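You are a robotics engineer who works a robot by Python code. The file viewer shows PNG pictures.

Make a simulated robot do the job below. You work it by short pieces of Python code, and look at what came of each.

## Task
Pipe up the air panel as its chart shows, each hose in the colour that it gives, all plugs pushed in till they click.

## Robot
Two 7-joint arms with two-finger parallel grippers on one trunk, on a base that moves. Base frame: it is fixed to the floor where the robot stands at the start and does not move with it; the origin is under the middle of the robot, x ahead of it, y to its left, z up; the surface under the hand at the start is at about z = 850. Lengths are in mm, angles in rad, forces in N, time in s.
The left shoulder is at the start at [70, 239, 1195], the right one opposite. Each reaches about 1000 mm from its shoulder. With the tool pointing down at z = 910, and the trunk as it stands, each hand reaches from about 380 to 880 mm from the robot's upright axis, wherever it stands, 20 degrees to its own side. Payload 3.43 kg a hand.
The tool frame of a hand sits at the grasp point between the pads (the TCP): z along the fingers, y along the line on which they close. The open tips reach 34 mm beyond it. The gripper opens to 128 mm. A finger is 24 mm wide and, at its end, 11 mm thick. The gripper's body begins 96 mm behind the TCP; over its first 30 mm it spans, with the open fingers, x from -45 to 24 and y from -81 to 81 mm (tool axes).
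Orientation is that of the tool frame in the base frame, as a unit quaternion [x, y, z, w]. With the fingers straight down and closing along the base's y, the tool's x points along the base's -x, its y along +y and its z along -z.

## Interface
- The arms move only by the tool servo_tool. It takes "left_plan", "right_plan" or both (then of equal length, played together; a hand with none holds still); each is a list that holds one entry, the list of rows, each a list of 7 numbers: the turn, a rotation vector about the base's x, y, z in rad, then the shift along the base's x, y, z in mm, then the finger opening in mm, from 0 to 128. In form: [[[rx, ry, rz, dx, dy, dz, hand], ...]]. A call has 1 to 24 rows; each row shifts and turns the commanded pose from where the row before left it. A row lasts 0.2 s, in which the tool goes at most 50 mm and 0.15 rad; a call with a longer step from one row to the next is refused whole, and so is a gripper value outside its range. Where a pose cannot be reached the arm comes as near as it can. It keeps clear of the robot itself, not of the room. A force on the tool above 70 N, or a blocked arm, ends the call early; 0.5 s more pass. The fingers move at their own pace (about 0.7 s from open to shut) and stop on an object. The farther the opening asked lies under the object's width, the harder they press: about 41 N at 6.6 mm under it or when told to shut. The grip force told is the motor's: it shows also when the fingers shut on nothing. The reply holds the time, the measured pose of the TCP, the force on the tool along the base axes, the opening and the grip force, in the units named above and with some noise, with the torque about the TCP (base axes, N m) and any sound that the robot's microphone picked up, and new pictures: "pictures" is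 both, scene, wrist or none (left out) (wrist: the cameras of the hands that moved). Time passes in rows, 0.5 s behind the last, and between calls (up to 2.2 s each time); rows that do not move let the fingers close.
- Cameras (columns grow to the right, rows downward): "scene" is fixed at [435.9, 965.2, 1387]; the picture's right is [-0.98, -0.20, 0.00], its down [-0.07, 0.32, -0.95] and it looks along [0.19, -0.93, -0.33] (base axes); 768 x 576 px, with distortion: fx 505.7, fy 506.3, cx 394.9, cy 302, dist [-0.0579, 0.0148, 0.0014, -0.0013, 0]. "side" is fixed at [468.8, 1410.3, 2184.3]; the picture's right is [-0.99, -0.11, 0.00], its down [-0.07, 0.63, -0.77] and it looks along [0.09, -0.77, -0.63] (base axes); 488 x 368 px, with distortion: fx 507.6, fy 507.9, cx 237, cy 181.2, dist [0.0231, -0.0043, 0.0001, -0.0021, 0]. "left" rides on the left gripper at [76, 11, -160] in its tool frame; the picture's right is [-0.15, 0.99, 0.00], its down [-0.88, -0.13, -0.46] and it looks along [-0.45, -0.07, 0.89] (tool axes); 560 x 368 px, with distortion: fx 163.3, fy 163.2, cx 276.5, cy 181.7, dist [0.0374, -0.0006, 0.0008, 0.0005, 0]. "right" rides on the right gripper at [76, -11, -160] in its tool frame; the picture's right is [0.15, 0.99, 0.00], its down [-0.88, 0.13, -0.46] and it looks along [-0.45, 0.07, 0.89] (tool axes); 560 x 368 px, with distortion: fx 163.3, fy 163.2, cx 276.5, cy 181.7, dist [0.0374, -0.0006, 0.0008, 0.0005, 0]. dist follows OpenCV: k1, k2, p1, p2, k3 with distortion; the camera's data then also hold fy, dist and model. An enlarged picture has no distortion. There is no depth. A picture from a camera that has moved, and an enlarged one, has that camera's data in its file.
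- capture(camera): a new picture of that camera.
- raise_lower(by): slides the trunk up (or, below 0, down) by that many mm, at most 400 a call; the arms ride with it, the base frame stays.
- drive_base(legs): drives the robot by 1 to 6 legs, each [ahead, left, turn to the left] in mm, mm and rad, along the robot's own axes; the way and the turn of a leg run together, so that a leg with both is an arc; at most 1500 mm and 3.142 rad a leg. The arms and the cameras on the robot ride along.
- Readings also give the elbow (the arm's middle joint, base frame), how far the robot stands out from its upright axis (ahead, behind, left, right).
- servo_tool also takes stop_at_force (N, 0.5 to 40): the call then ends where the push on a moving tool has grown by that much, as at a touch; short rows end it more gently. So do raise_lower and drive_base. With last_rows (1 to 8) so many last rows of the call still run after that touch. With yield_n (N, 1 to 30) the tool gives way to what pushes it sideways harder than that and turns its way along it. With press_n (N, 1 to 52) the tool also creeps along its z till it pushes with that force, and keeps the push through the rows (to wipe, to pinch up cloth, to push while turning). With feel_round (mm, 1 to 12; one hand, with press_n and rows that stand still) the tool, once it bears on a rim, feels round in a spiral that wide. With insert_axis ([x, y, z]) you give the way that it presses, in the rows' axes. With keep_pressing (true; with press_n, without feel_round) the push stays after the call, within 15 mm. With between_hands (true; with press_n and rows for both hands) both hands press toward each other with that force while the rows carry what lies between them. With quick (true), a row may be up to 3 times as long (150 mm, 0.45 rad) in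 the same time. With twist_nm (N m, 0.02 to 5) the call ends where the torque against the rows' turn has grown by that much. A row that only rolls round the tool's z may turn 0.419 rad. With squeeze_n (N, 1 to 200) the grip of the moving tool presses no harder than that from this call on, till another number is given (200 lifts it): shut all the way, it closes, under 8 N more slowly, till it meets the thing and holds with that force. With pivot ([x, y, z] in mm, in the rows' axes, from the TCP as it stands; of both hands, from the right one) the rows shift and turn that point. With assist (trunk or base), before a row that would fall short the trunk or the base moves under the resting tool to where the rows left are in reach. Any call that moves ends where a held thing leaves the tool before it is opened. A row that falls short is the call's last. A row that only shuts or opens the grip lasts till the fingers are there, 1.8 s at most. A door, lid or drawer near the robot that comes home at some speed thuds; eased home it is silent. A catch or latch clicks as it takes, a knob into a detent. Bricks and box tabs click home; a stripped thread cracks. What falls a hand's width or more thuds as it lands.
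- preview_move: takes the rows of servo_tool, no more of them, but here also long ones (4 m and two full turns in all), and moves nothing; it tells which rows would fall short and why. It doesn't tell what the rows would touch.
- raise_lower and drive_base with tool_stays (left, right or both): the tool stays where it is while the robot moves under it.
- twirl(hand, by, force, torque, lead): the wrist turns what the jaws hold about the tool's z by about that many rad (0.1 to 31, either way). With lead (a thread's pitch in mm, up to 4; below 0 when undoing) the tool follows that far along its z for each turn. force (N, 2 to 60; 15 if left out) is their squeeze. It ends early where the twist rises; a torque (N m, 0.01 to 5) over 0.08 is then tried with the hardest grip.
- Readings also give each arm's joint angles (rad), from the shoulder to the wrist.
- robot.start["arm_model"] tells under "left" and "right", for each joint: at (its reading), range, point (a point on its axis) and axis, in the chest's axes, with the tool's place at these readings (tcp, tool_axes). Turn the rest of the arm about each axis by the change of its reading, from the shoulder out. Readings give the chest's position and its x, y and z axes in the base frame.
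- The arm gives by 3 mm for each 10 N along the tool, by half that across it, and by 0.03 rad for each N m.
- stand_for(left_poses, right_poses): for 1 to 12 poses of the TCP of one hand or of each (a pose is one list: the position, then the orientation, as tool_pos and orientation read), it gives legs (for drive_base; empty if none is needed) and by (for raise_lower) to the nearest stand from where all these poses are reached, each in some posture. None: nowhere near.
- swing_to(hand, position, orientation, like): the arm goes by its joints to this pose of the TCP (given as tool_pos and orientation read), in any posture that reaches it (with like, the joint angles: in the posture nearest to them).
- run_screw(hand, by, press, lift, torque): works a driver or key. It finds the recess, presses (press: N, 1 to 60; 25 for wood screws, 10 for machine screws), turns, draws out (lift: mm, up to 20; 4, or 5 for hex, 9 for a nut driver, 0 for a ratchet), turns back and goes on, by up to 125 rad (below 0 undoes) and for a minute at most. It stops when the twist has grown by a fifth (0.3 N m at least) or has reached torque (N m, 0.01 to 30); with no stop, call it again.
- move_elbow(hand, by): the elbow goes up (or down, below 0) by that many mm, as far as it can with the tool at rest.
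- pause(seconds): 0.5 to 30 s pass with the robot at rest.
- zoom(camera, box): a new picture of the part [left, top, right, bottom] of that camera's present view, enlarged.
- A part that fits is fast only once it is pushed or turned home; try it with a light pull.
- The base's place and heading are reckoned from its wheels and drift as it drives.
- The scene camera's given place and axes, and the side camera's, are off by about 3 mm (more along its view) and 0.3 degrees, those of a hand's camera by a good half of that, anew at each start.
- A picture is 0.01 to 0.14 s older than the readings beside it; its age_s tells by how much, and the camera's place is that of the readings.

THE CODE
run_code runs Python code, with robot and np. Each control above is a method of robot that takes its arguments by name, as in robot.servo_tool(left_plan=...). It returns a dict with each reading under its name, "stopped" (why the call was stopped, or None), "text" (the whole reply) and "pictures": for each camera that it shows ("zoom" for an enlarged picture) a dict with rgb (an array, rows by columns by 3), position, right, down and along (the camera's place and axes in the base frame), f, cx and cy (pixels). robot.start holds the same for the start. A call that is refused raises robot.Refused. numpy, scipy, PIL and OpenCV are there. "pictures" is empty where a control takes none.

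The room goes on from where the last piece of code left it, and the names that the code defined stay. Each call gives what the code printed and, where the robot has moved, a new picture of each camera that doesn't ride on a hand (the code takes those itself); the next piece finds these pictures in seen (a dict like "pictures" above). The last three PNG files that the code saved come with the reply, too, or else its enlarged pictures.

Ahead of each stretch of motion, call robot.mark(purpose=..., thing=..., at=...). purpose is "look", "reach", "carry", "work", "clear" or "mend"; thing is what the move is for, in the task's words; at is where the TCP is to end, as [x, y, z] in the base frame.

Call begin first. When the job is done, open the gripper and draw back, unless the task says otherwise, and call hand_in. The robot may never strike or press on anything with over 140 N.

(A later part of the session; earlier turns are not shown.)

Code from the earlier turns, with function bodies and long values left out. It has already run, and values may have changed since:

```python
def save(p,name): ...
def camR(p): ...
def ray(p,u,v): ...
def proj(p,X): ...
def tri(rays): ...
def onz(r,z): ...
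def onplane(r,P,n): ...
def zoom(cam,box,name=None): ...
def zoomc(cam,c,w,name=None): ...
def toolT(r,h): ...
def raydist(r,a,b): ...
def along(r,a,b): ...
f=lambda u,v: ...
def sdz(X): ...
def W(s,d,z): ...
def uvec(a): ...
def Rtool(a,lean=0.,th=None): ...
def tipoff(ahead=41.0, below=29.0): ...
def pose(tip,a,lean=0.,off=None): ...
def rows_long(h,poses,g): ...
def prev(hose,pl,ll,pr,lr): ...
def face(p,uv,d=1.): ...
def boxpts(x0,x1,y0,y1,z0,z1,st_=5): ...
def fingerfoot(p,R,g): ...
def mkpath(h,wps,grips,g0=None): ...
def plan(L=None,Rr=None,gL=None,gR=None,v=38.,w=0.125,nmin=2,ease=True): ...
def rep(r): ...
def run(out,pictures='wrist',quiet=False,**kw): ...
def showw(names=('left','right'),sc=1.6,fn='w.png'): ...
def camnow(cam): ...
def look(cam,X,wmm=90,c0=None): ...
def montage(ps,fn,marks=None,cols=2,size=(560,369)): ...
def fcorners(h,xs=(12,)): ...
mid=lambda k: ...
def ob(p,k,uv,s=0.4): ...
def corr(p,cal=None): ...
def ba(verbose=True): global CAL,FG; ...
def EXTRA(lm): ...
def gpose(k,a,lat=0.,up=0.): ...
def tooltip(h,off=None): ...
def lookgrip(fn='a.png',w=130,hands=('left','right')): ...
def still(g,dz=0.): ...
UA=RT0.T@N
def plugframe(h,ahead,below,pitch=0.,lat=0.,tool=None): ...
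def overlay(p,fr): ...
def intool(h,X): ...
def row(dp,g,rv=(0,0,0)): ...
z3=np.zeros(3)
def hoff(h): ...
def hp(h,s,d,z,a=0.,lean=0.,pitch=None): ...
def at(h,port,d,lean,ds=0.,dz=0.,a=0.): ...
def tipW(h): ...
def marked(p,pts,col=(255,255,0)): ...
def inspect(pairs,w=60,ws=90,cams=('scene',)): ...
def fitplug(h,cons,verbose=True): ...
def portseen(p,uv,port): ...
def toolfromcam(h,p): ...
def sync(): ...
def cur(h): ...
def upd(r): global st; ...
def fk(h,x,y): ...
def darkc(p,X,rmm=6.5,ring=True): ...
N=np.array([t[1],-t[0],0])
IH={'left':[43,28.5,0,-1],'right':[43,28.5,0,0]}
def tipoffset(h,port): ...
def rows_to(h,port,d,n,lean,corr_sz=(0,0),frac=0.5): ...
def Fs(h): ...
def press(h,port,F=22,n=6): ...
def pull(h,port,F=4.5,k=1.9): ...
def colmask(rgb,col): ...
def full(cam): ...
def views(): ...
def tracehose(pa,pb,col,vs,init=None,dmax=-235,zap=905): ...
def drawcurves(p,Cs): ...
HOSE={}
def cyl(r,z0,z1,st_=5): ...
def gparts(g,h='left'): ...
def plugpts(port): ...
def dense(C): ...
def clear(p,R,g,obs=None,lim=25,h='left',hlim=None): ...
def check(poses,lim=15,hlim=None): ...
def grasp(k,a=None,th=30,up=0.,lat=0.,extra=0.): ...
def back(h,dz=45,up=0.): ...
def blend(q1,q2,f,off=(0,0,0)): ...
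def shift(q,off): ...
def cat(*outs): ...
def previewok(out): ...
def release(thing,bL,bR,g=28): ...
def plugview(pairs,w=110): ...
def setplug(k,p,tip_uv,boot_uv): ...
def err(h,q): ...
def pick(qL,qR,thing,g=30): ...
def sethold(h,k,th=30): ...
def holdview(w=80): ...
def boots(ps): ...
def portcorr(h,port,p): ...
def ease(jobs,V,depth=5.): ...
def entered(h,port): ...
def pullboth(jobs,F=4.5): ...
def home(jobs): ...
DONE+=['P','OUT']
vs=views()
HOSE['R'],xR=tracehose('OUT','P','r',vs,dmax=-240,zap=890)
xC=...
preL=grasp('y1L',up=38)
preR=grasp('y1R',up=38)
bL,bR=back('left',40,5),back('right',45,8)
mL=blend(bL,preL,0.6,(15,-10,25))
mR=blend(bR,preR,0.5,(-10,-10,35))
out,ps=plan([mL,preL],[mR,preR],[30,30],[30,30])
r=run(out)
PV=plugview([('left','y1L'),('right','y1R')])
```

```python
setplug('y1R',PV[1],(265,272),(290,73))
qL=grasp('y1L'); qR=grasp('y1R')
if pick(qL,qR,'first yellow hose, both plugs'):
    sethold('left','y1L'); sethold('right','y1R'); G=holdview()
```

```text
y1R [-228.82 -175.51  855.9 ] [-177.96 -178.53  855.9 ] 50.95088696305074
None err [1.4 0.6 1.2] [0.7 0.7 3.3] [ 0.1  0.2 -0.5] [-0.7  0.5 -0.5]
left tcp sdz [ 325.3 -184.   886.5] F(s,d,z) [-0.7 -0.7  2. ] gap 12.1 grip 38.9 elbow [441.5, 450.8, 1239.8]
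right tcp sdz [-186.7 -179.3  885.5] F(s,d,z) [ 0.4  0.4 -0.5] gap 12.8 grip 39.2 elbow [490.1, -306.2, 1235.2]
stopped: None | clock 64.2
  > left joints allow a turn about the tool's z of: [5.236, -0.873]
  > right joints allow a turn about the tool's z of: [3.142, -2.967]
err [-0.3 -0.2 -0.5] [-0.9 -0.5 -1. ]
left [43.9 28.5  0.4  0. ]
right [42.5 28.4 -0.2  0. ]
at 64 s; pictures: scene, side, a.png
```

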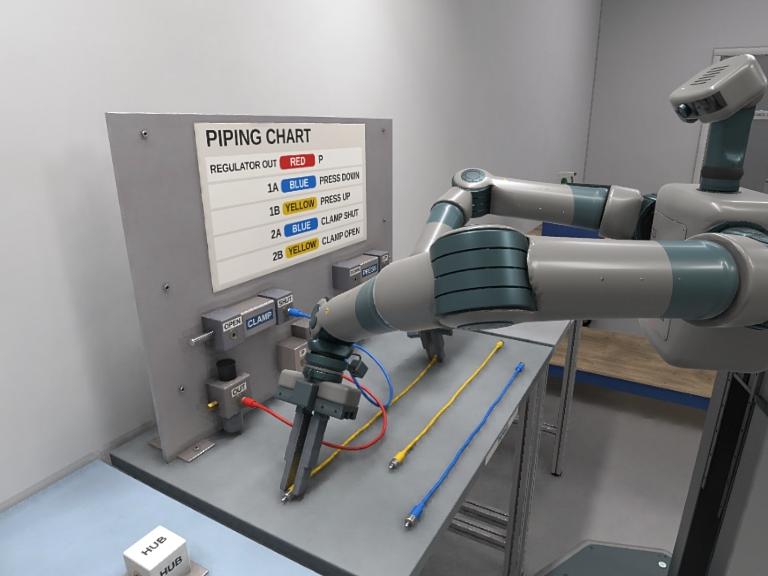

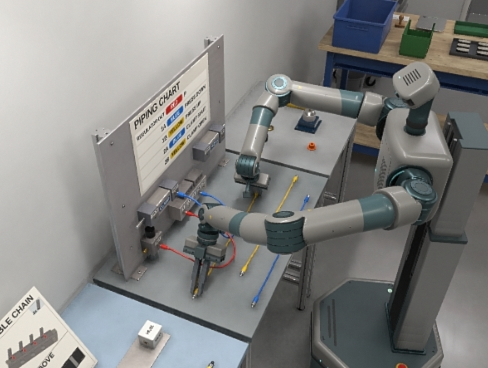

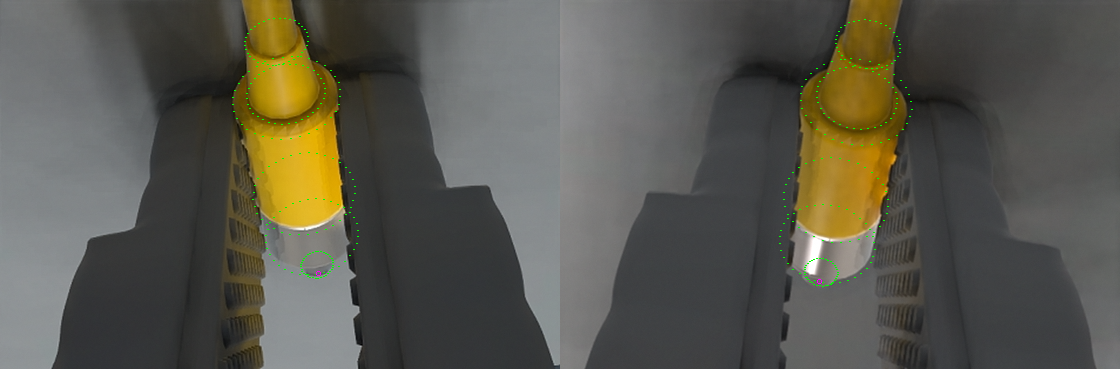

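```python
IH['left']=[43.4,29.3,0.,0.]; IH['right']=[43.0,28.8,0.,-0.3]
print(sdz(tipW('left')),sdz(tipW('right')), np.linalg.norm(tipW('left')-cur('left')[1]@UA*52-tipW('right')+cur('right')[1]@UA*52))
L=[hp('left',368,-200,876,90),hp('left',367,-290,895,90),hp('left',362,-280,985,70),hp('left',315,-150,1060,30,2),at('left','OPEN',-55,3,12,6,7),at('left','OPEN',-11,3)]
Rr_=[hp('right',-228,-194,876,-87),hp('right',-228,-286,895,-88),hp('right',-205,-275,975,-68),hp('right',-135,-150,985,-28,-2),at('right','2B',-55,-3,-12,18,-6),at('right','2B',-11,-3)]
out,ps=plan(L,Rr_,0,0,v=36); print(len(out['left'])); check(ps,14,10); print(boots(ps)); ok=previewok(out)
if ok and max(boots(ps))<=498:
    robot.mark(purpose='carry',thing='yellow hose to 2B and CLAMP OPEN',at=[float(x) for x in Rr_[-1][0]])
    r=run(out); showw(fn='c.png')
    V=inspect([('left','OPEN'),('right','2B')],w=80,ws=70)
```

```text
[ 369.28 -184.09  855.07] [-230.09 -176.25  855.55] 495.48830855435995
18
[493, 492, 491, 491, 486, 477, 468, 458, 448, 437, 425, 412, 399, 386, 375, 367, 363, 361]
every row is in reach
left tcp sdz [ 258.1  -54.4 1079.9] F(s,d,z) [ 0.3 -0.7 -0.1] gap 12.1 grip 39.0 elbow [407.7, 481.7, 1295.8]
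right tcp sdz [-81.6 -53.1 952.3] F(s,d,z) [ 0.3 -0.2 -1.1] gap 12.8 grip 39.0 elbow [480.1, -341.5, 1275.4]
stopped: None | clock 68.5
  > left joints allow a turn about the tool's z of: [3.316, -2.618]
  > right joints allow a turn about the tool's z of: [5.061, -1.745]
left OPEN tip-port (s,d,z) [ -1.4 -11.4  -0.1] axis [0.   1.   0.01]
right 2B tip-port (s,d,z) [-0.4 -9.8 -1.5] axis [ 0.    1.   -0.01]
at 68 s; pictures: scene, side, c.png, a.png, b.png
```

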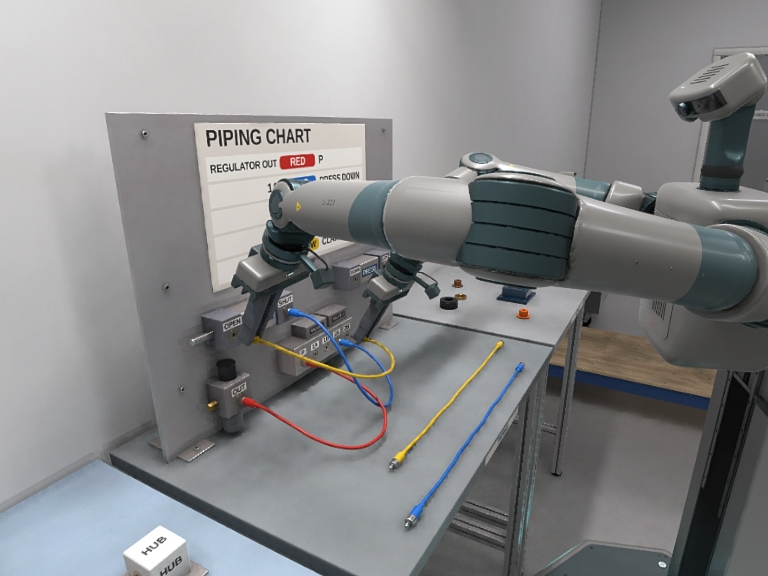

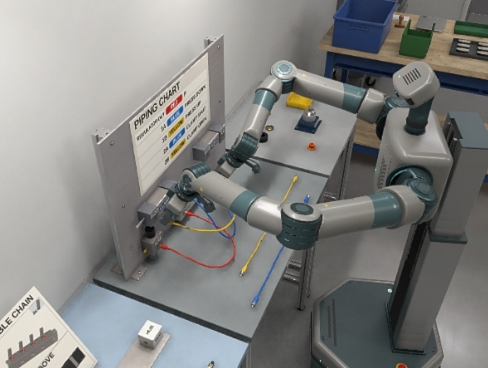

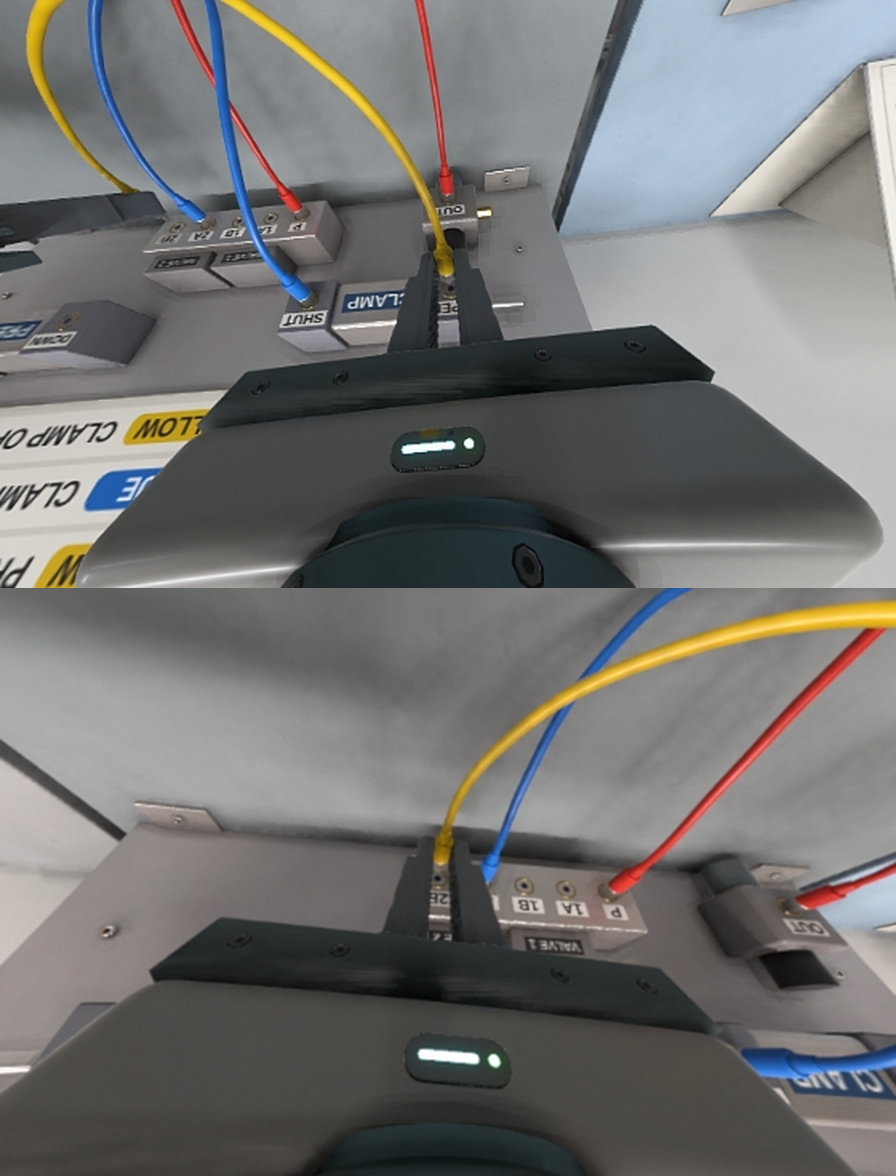

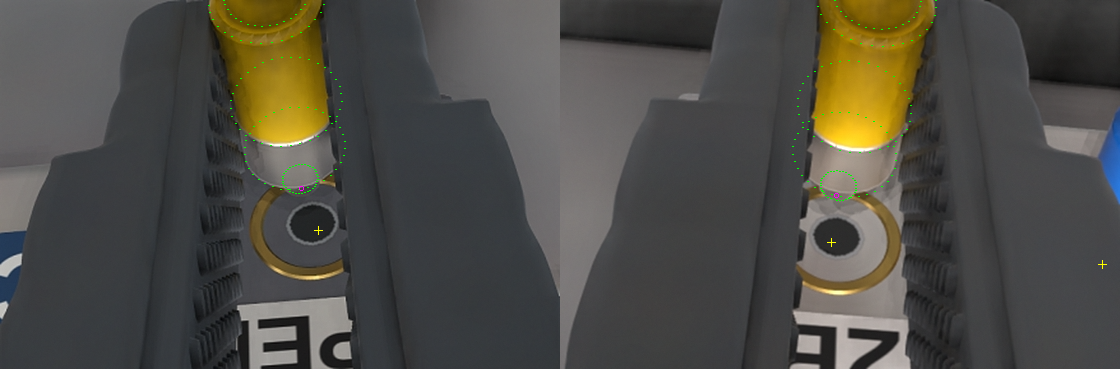

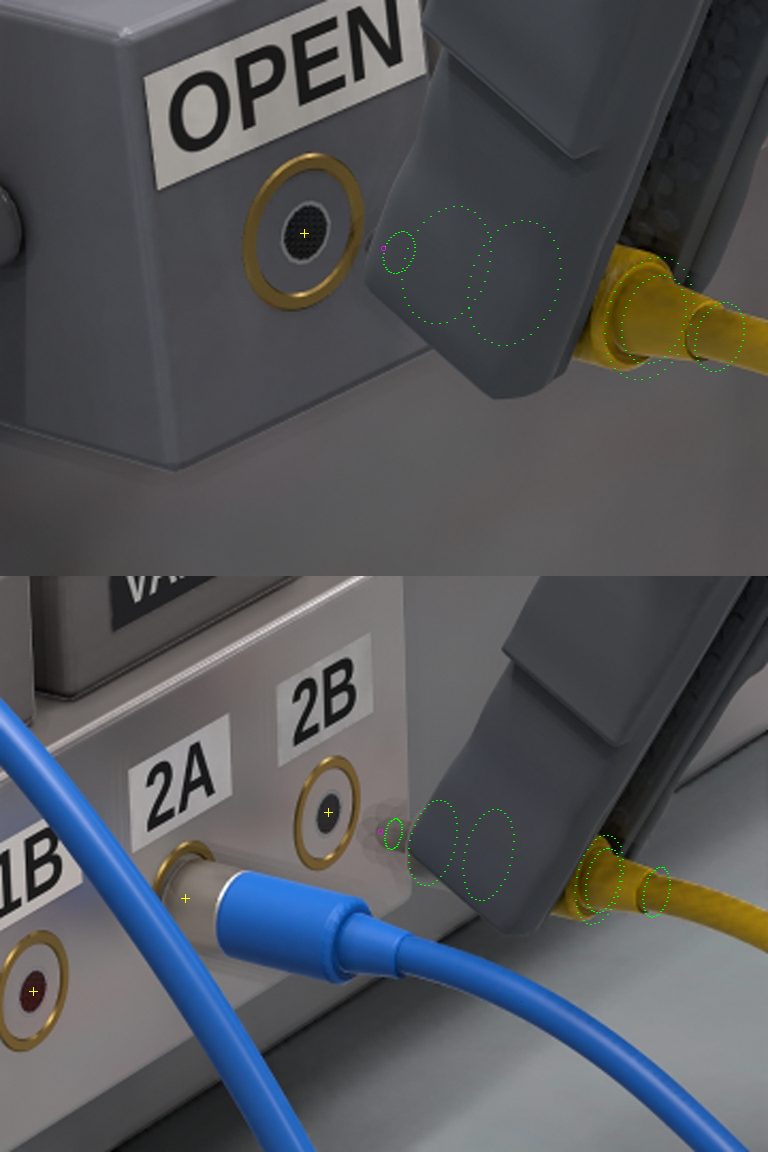

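```python
def pullboth(jobs,F=5.):
    K={'left':2.05,'right':1.95}; out={}; o0={}
    for h,port,_ in jobs:
        dist=(F-Fs(h)[1])/K[h]; o0[h]=tipoffset(h,port); out[h]=[row(-N*dist*f,0) for f in (0.4,0.3,0.2,0.1)]+[row(z3,0)]*2
    robot.mark(purpose='work',thing='light pull on the plugs in '+' and '.join(j[1] for j in jobs),at=[float(x) for x in cur(jobs[0][0])[0]])
    r=run(out,quiet=True); ok=True
    for h,port,_ in jobs:
        o=tipoffset(h,port); print('pull',h,port,'off',o.round(1),'F',Fs(h).round(1),r.get('heard')); ok&=(o[1]>o0[h][1]-2.5 and Fs(h)[1]>2)
    return ok
jobs=[('right','2B',-3),('left','OPEN',3)]
ease(jobs,V)
print(home(jobs))
V=inspect([('left','OPEN'),('right','2B')],w=80,ws=70)
```

```text
ring 2B [ 0.7 -0.8  8.4] 0.72
ring OPEN [-1.  -1.   8.4] 0.67
ease right 2B [1.5 1.7 0.1] F [ 0.9 -4.   0.1] None None
ease left OPEN [-1.6  2.1 -0.6] F [-2.4 -5.9 -1. ] None None
not entered 2B
False
left OPEN tip-port (s,d,z) [-1.6  2.1 -0.6] axis [-0.01  1.   -0.  ]
right 2B tip-port (s,d,z) [1.5 1.7 0.1] axis [ 0.    1.   -0.01]
at 70 s; pictures: scene, side, a.png, b.png
```

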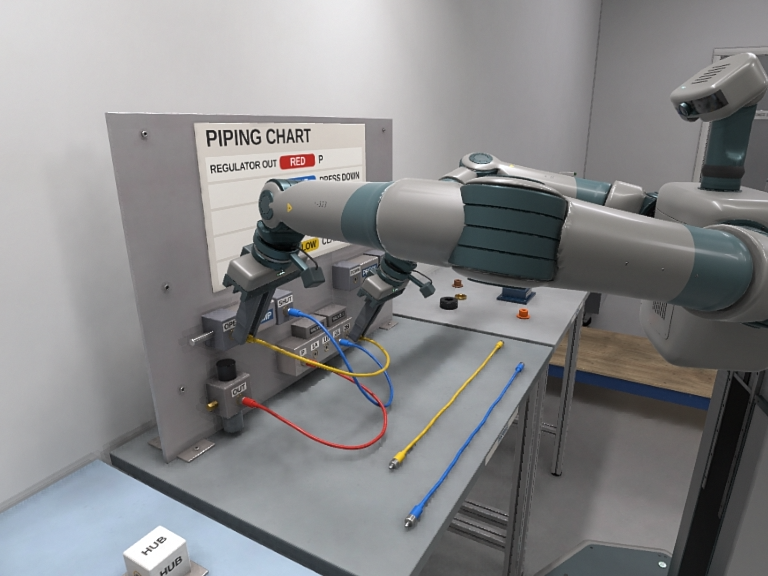

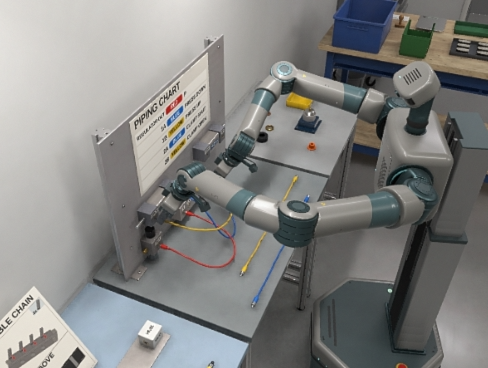

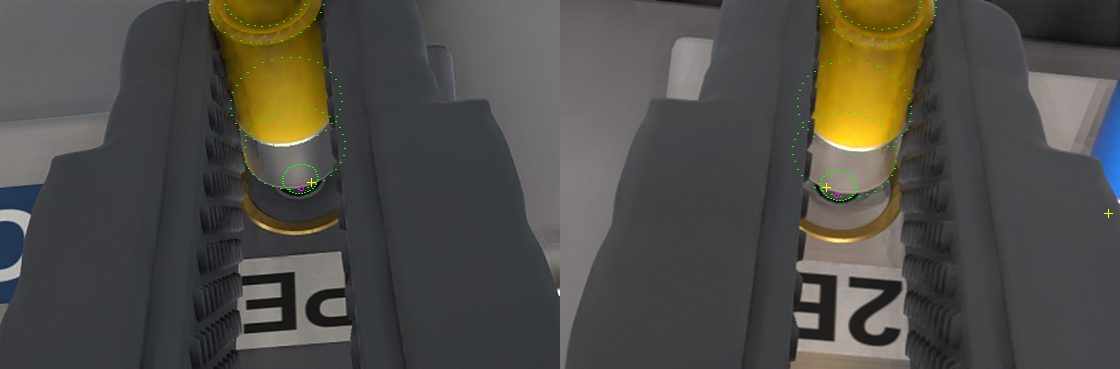

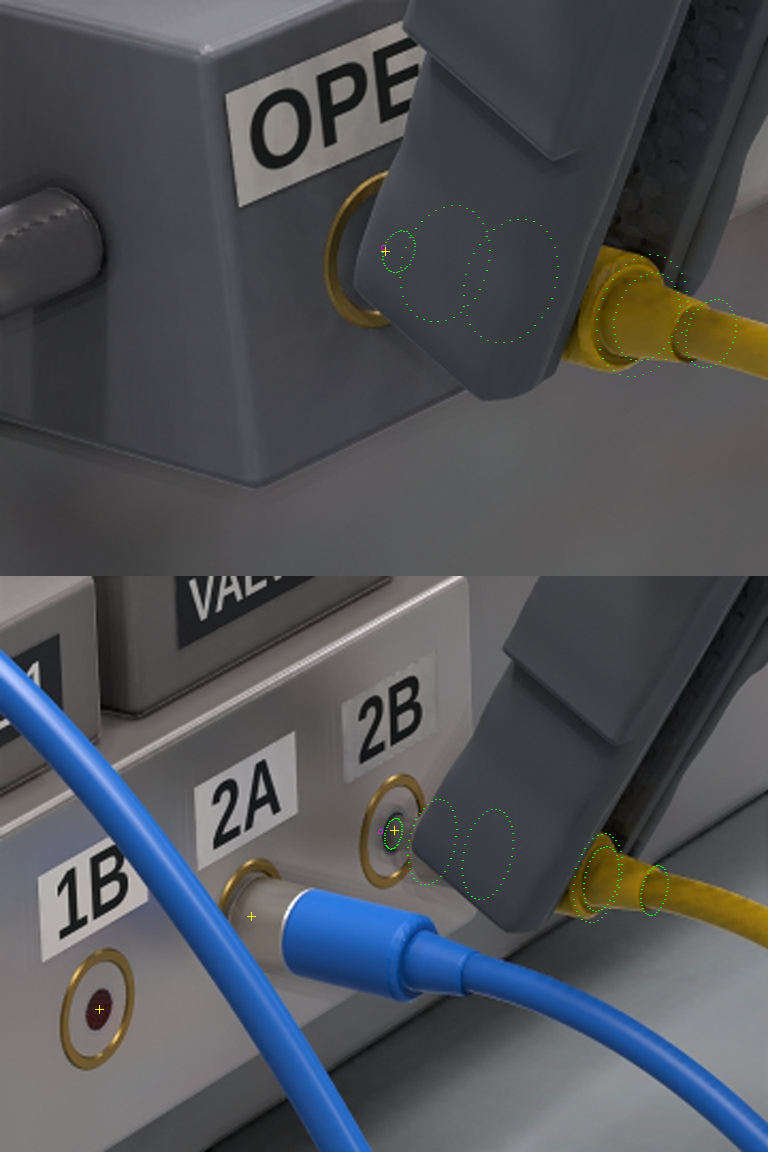

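```python
def entered(h,port): return tipoffset(h,port)[1]>1.0
print(home(jobs))
V=inspect([('left','OPEN'),('right','2B')],w=80,ws=70)
```

```text
press right 2B heard snap stopped None off [-0.2  8.6 -0.1] F [ -2.8 -19.9   1.2]
press left OPEN heard snap stopped None off [-0.6  8.9 -0.9] F [ -3.9 -13.9  -0.5]
pull right 2B off [0.8 9.6 0.1] F [2.6 5.6 0.4] None
pull left OPEN off [-0.1  8.8 -0. ] F [-1.1 -0.1  1.6] None
False
left OPEN tip-port (s,d,z) [-0.1  8.8 -0. ] axis [-0.  1. -0.]
right 2B tip-port (s,d,z) [0.8 9.6 0.1] axis [0.   1.   0.01]
at 75 s; pictures: scene, side, a.png, b.png
```

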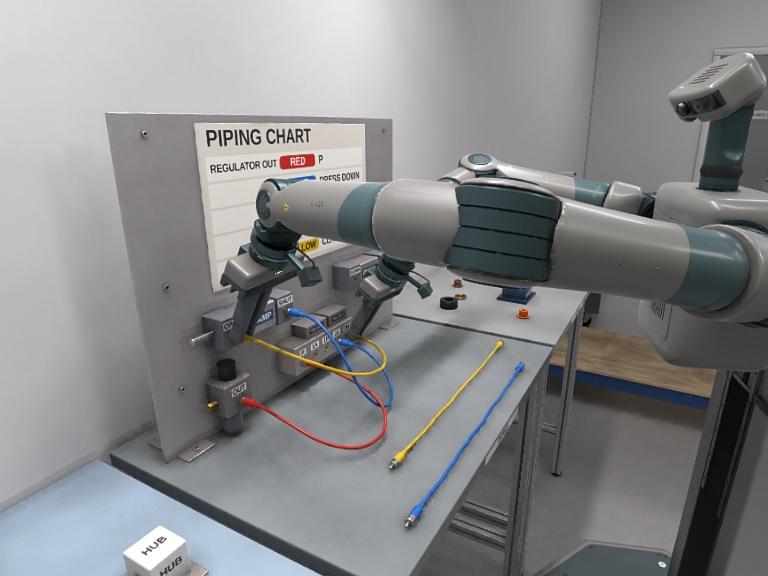

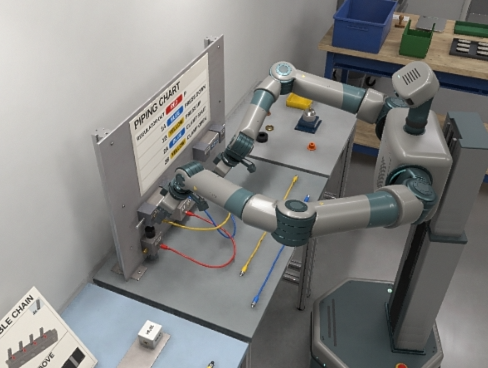

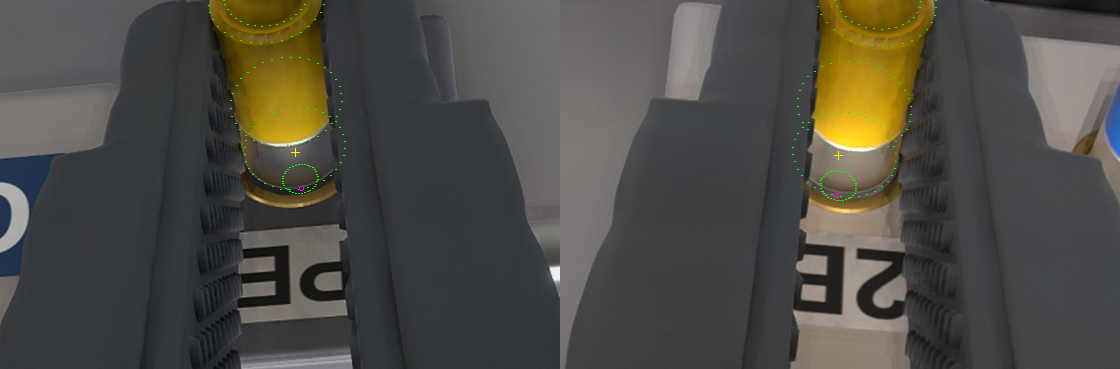

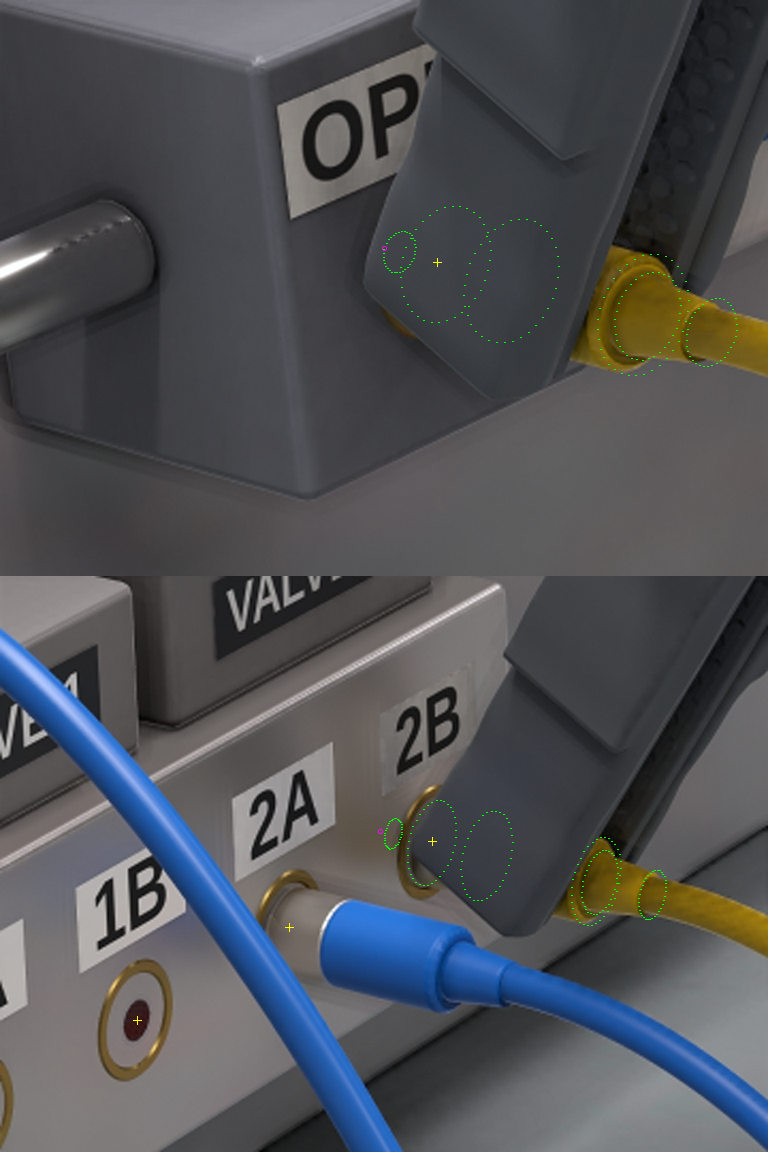

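```python
r=run({'left':[row(-N*1.3,0)]*2+[row(z3,0)]*2},quiet=True); print(tipoffset('left','OPEN'),Fs('left'),r.get('heard'))
DONE+=['2B','OPEN']
vs=views()
HOSE['C'],xC=tracehose('SHUT','2A','b',vs,init=xC)
HOSE['R'],xR=tracehose('OUT','P','r',vs,init=xR)
HOSE['D'],xD=tracehose('OPEN','2B','y',vs,init=np.array([(243,-98,1035),(200,-135,1012),(148,-158,985),(90,-168,957),(30,-165,935),(-28,-142,922),(-68,-100,920)],float))
print(np.c_[HOSE['C'],HOSE['R'],HOSE['D']][::4].round(0))
montage([drawcurves(p,list(HOSE.values())) for p in vs],'a.png',size=(768,500))
preL=grasp('y2L',up=38); preR=grasp('y2R',up=38)
bL,bR=back('left',35,10),back('right',45,8)
mL=blend(bL,preL,0.55,(15,-25,40)); mR=blend(bR,preR,0.5,(0,0,30))
out,ps=plan([bL,mL,preL],[bR,mR,preR],[28,30,30],[28,30,30]); print(len(out['left'])); check(ps,14,10); ok=previewok(out)
print(clear(*grasp('y2L'),30),clear(*grasp('y2R'),30,h='right'), clear(*cur('right'),28,h='right'))
```

```text
[-0.48  8.83 -0.58] [-1.09  6.53  0.5 ] None
[[ 122.  -42. 1049.  261.  -42.  924.  259.  -42. 1049.]
 [ 125.  -75. 1042.  260.  -75.  918.  255.  -74. 1044.]
 [ 131. -104. 1026.  260. -107.  908.  244. -103. 1032.]
 [ 137. -131. 1005.  258. -139.  898.  225. -126. 1016.]
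 [ 139. -152.  979.  253. -170.  890.  201. -143.  999.]
 [ 137. -168.  949.  242. -200.  883.  175. -155.  983.]
 [ 127. -179.  920.  221. -221.  876.  147. -162.  967.]
 [ 107. -186.  895.  192. -231.  868.  117. -165.  952.]
 [  80. -189.  874.  159. -232.  861.   86. -165.  939.]
 [  50. -187.  862.  128. -224.  859.   55. -162.  928.]
 [  20. -176.  861.  103. -207.  868.   23. -156.  919.]
 [  -7. -158.  870.   86. -183.  883.   -9. -145.  915.]
 [ -25. -134.  886.   80. -152.  897.  -38. -126.  916.]
 [ -35. -104.  904.   79. -114.  910.  -61.  -99.  919.]
 [ -40.  -68.  919.   80.  -71.  921.  -77.  -67.  923.]]
17
left 0 [ 261.  -41. 1097.] [('fing', 'clamp', 13.3), ('fing', 'plugOPEN', 7.3)]
right 0 [-81. -42. 975.] [('fing', 'plug2B', 9.7)]
every row is in reach
[] [] [('fing', 'man', 5.8), ('fing', 'valves', 24.4), ('fing', 'hoseC', 14.8), ('fing', 'hoseD', 13.3), ('fing', 'plug2A', 6.6), ('fing', 'plug2B', 5.6)]
at 76 s; pictures: scene, side, a.png
```

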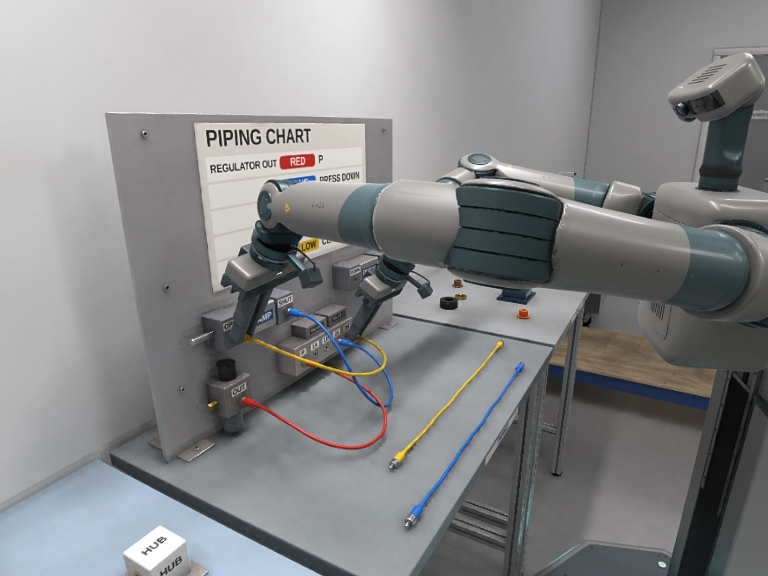

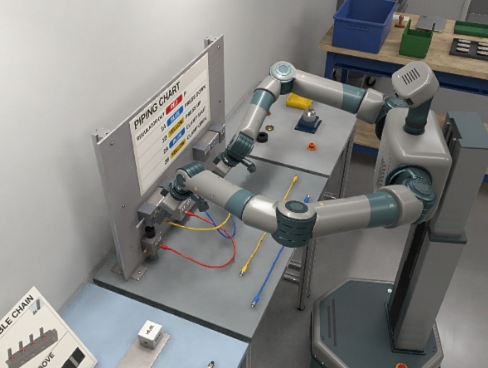

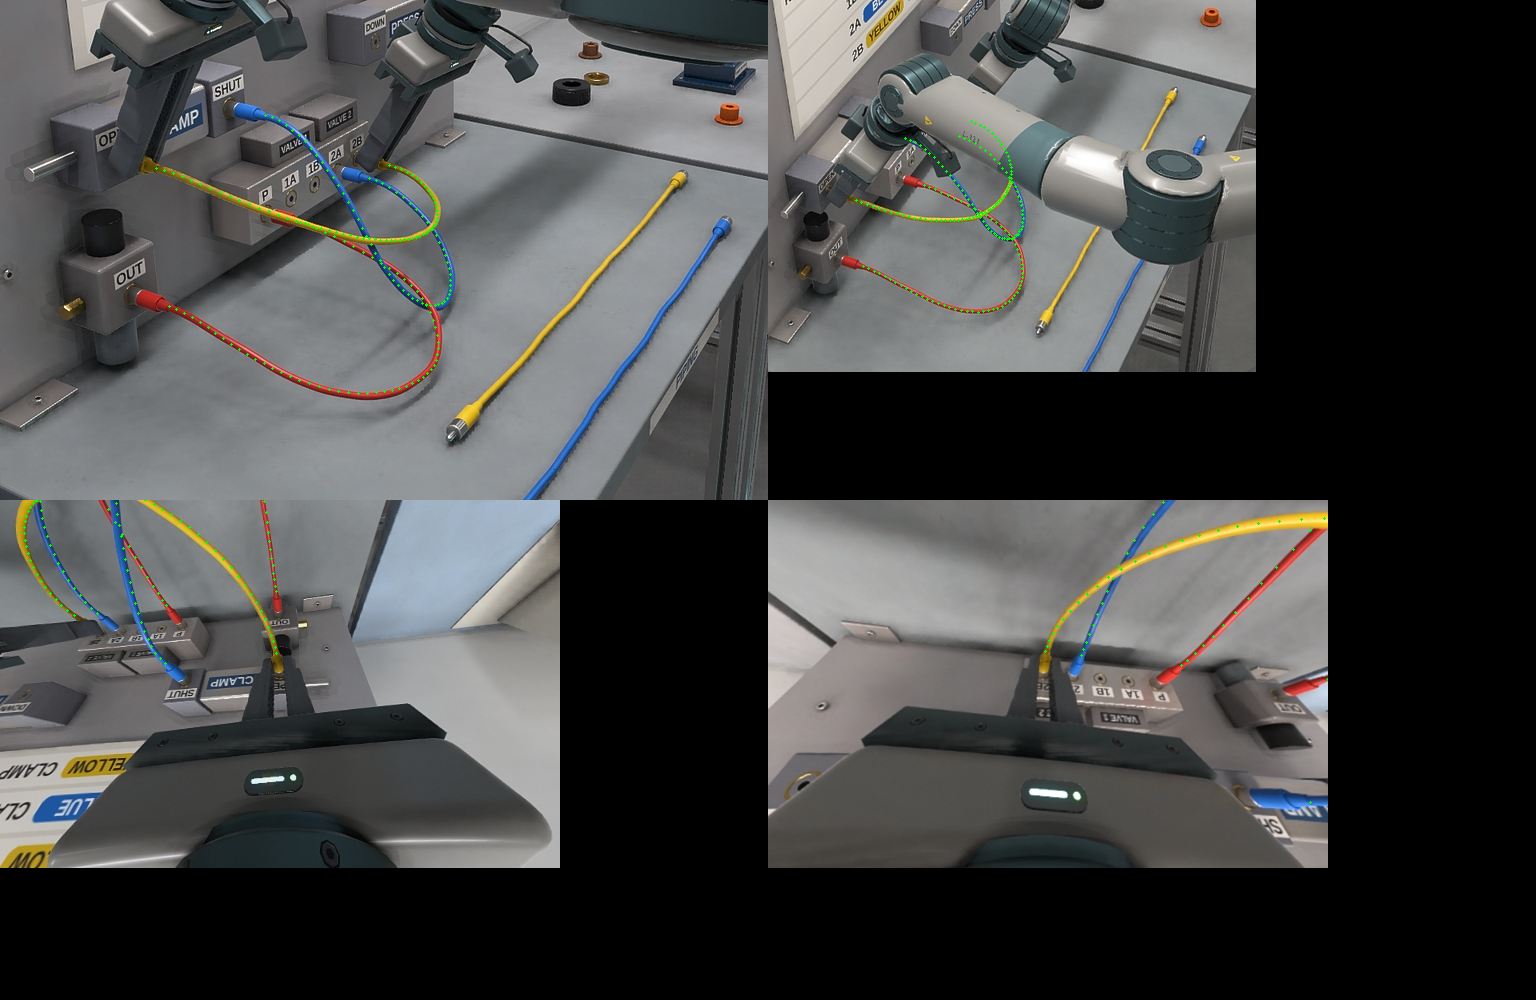

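```python
r=release('first yellow hose',bL,bR,g=26); print(r['stopped'],r.get('heard'))
robot.mark(purpose='reach',thing='second yellow hose, both plugs',at=[float(x) for x in preL[0]])
out,ps=plan([mL,preL],[mR,preR],[30,30],[30,30]); check(ps,14,8)
r=run(out)
PV=plugview([('left','y2L'),('right','y2R')])
```

```text
None None
left tcp sdz [ 175.7 -288.2  925.4] F(s,d,z) [0.2 0.3 0.1] gap 29.2 grip 0.0 elbow [446.5, 430.1, 1277.9]
right tcp sdz [-334.5 -290.3  923.6] F(s,d,z) [-0.8  0.   0. ] gap 28.8 grip 0.1 elbow [446.2, -438.7, 1261.4]
stopped: None | clock 82.7
  > left joints allow a turn about the tool's z of: [5.76, -0.349]
  > right joints allow a turn about the tool's z of: [2.618, -3.316]
at 83 s; pictures: scene, side, a.png
```

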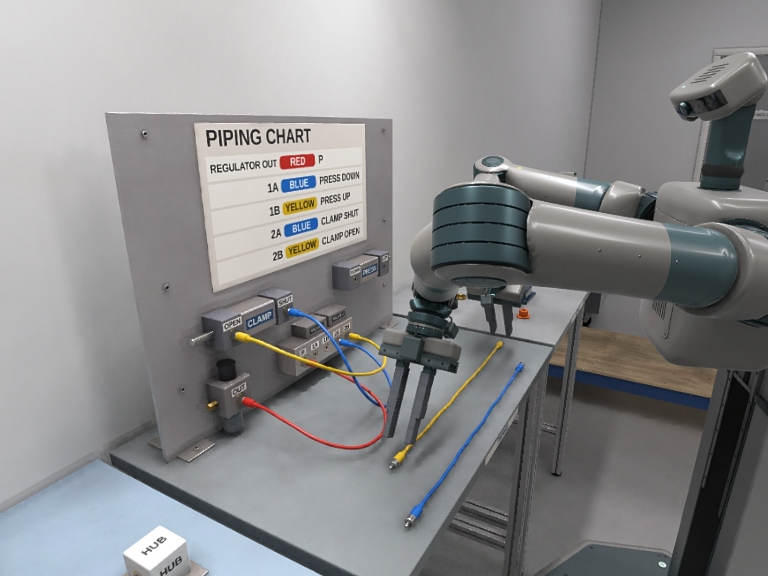

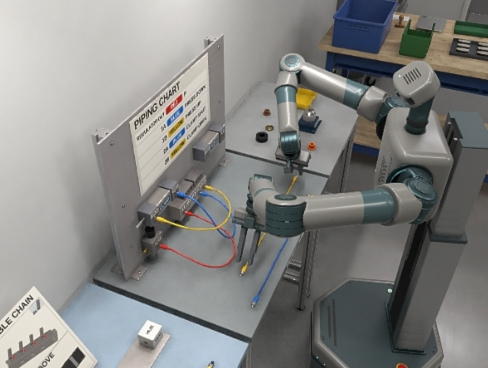

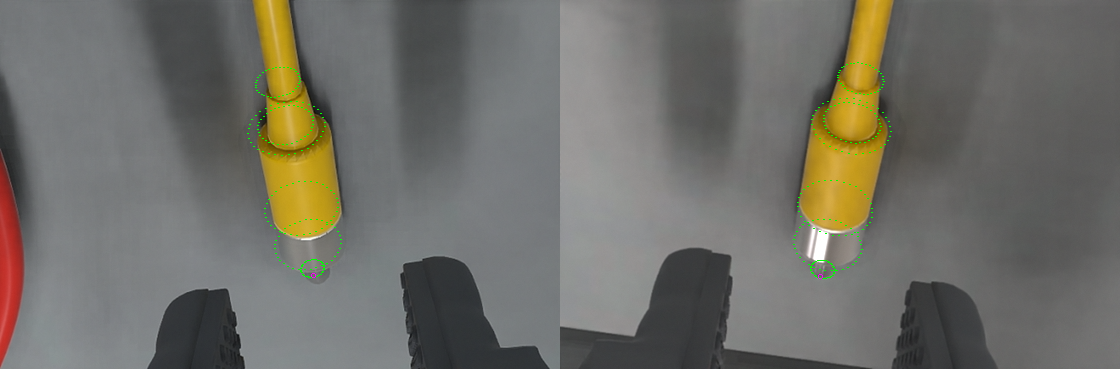

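```python
setplug('y2L',PV[0],(316,279),(284,87))
qL=grasp('y2L',up=0.4); qR=grasp('y2R',up=0.2)
if pick(qL,qR,'second yellow hose, both plugs'):
    sethold('left','y2L'); sethold('right','y2R'); G=holdview()
```

```text
y2L [ 221.7  -287.54  855.9 ] [ 169.88 -287.92  855.9 ] 51.821456148269334
None err [ 1.2  2.3 -0.5] [0.5 0.1 0.8] [ 1.   0.6 -0.1] [0.8 0.8 0.1]
left tcp sdz [ 176.9 -288.6  887. ] F(s,d,z) [-0.3 -0.5 -0.9] gap 12.6 grip 40.3 elbow [453.6, 425.6, 1257.1]
right tcp sdz [-334.4 -287.1  886.4] F(s,d,z) [ 0.4 -0.4  0.1] gap 12.1 grip 41.0 elbow [450.2, -431.0, 1238.6]
stopped: None | clock 86.1
  > left joints allow a turn about the tool's z of: [5.76, -0.349]
  > right joints allow a turn about the tool's z of: [2.618, -3.316]
err [-1.3  0.3  1.5] [ 0.9  1.1 -0.7]
left [44.6 31.4 -0.3  0. ]
right [44.4 28.8 -0.   0. ]
at 86 s; pictures: scene, side, a.png
```

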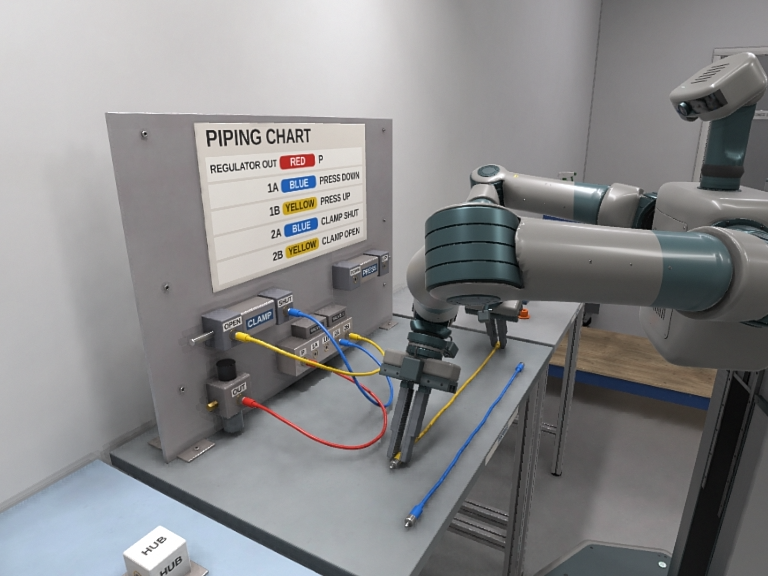

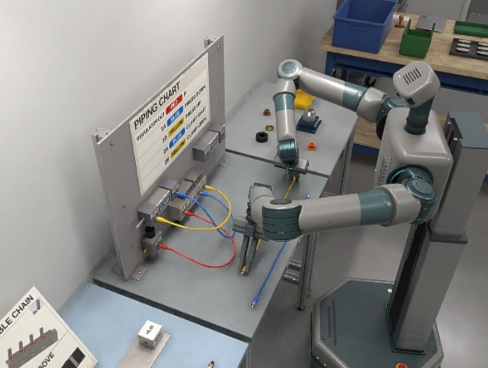

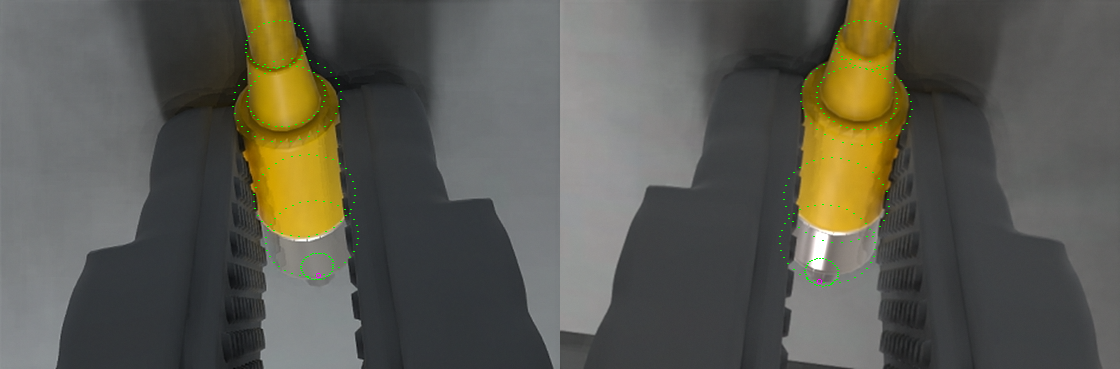

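```python
IH['left']=[44.7,30.8,0.,0.]; IH['right']=[43.8,29.6,0.,0.]
print(sdz(tipW('left')),sdz(tipW('right')), np.linalg.norm(tipW('left')-cur('left')[1]@UA*52-tipW('right')+cur('right')[1]@UA*52))
L=[hp('left',216,-287,900,89),hp('left',160,-255,1000,62),hp('left',45,-140,1000,22),at('left','1B',-52,0,8,22,5),at('left','1B',-11,0)]
Rr_=[hp('right',-374,-286,900,-89),hp('right',-365,-250,1020,-62),hp('right',-305,-135,1060,-24),at('right','UP',-52,-3,-10,4,-6),at('right','UP',-11,-3)]
out,ps=plan(L,Rr_,0,0,v=36); print(len(out['left'])); check(ps,14,10); print(boots(ps)); ok=previewok(out)
print(clear(*at('left','1B',10,0),26))
if ok and max(boots(ps))<=499:
    robot.mark(purpose='carry',thing='yellow hose to 1B and PRESS UP',at=[float(x) for x in L[-1][0]])
    r=run(out); showw(fn='c.png')
    V=inspect([('left','1B'),('right','UP')],w=80,ws=70)
```

```text
[ 222.05 -287.28  856.48] [-378.35 -286.54  855.09] 496.40350238730923
17
[492, 484, 473, 460, 445, 430, 413, 391, 369, 347, 327, 310, 297, 289, 286, 286, 287]
every row is in reach
[('fing', 'man', 7.3), ('fing', 'hoseC', 15.9), ('fing', 'plug2A', 8.8)]
left tcp sdz [  0.4 -55.8 954.9] F(s,d,z) [ 0.8  0.8 -0.8] gap 12.6 grip 41.0 elbow [483.3, 341.6, 1266.4]
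right tcp sdz [-262.5  -55.  1079.4] F(s,d,z) [-0.3 -0.1  0.4] gap 12.1 grip 40.9 elbow [380.0, -514.2, 1317.6]
stopped: None | clock 90.3
  > left joints allow a turn about the tool's z of: [4.189, -2.967]
  > right joints allow a turn about the tool's z of: [4.712, -1.396]
left 1B tip-port (s,d,z) [ -1.3 -12.1  -1.3] axis [-0.  1. -0.]
right UP tip-port (s,d,z) [ -3.7 -10.1   0.6] axis [-0.01  1.    0.  ]
at 90 s; pictures: scene, side, c.png, a.png, b.png
```

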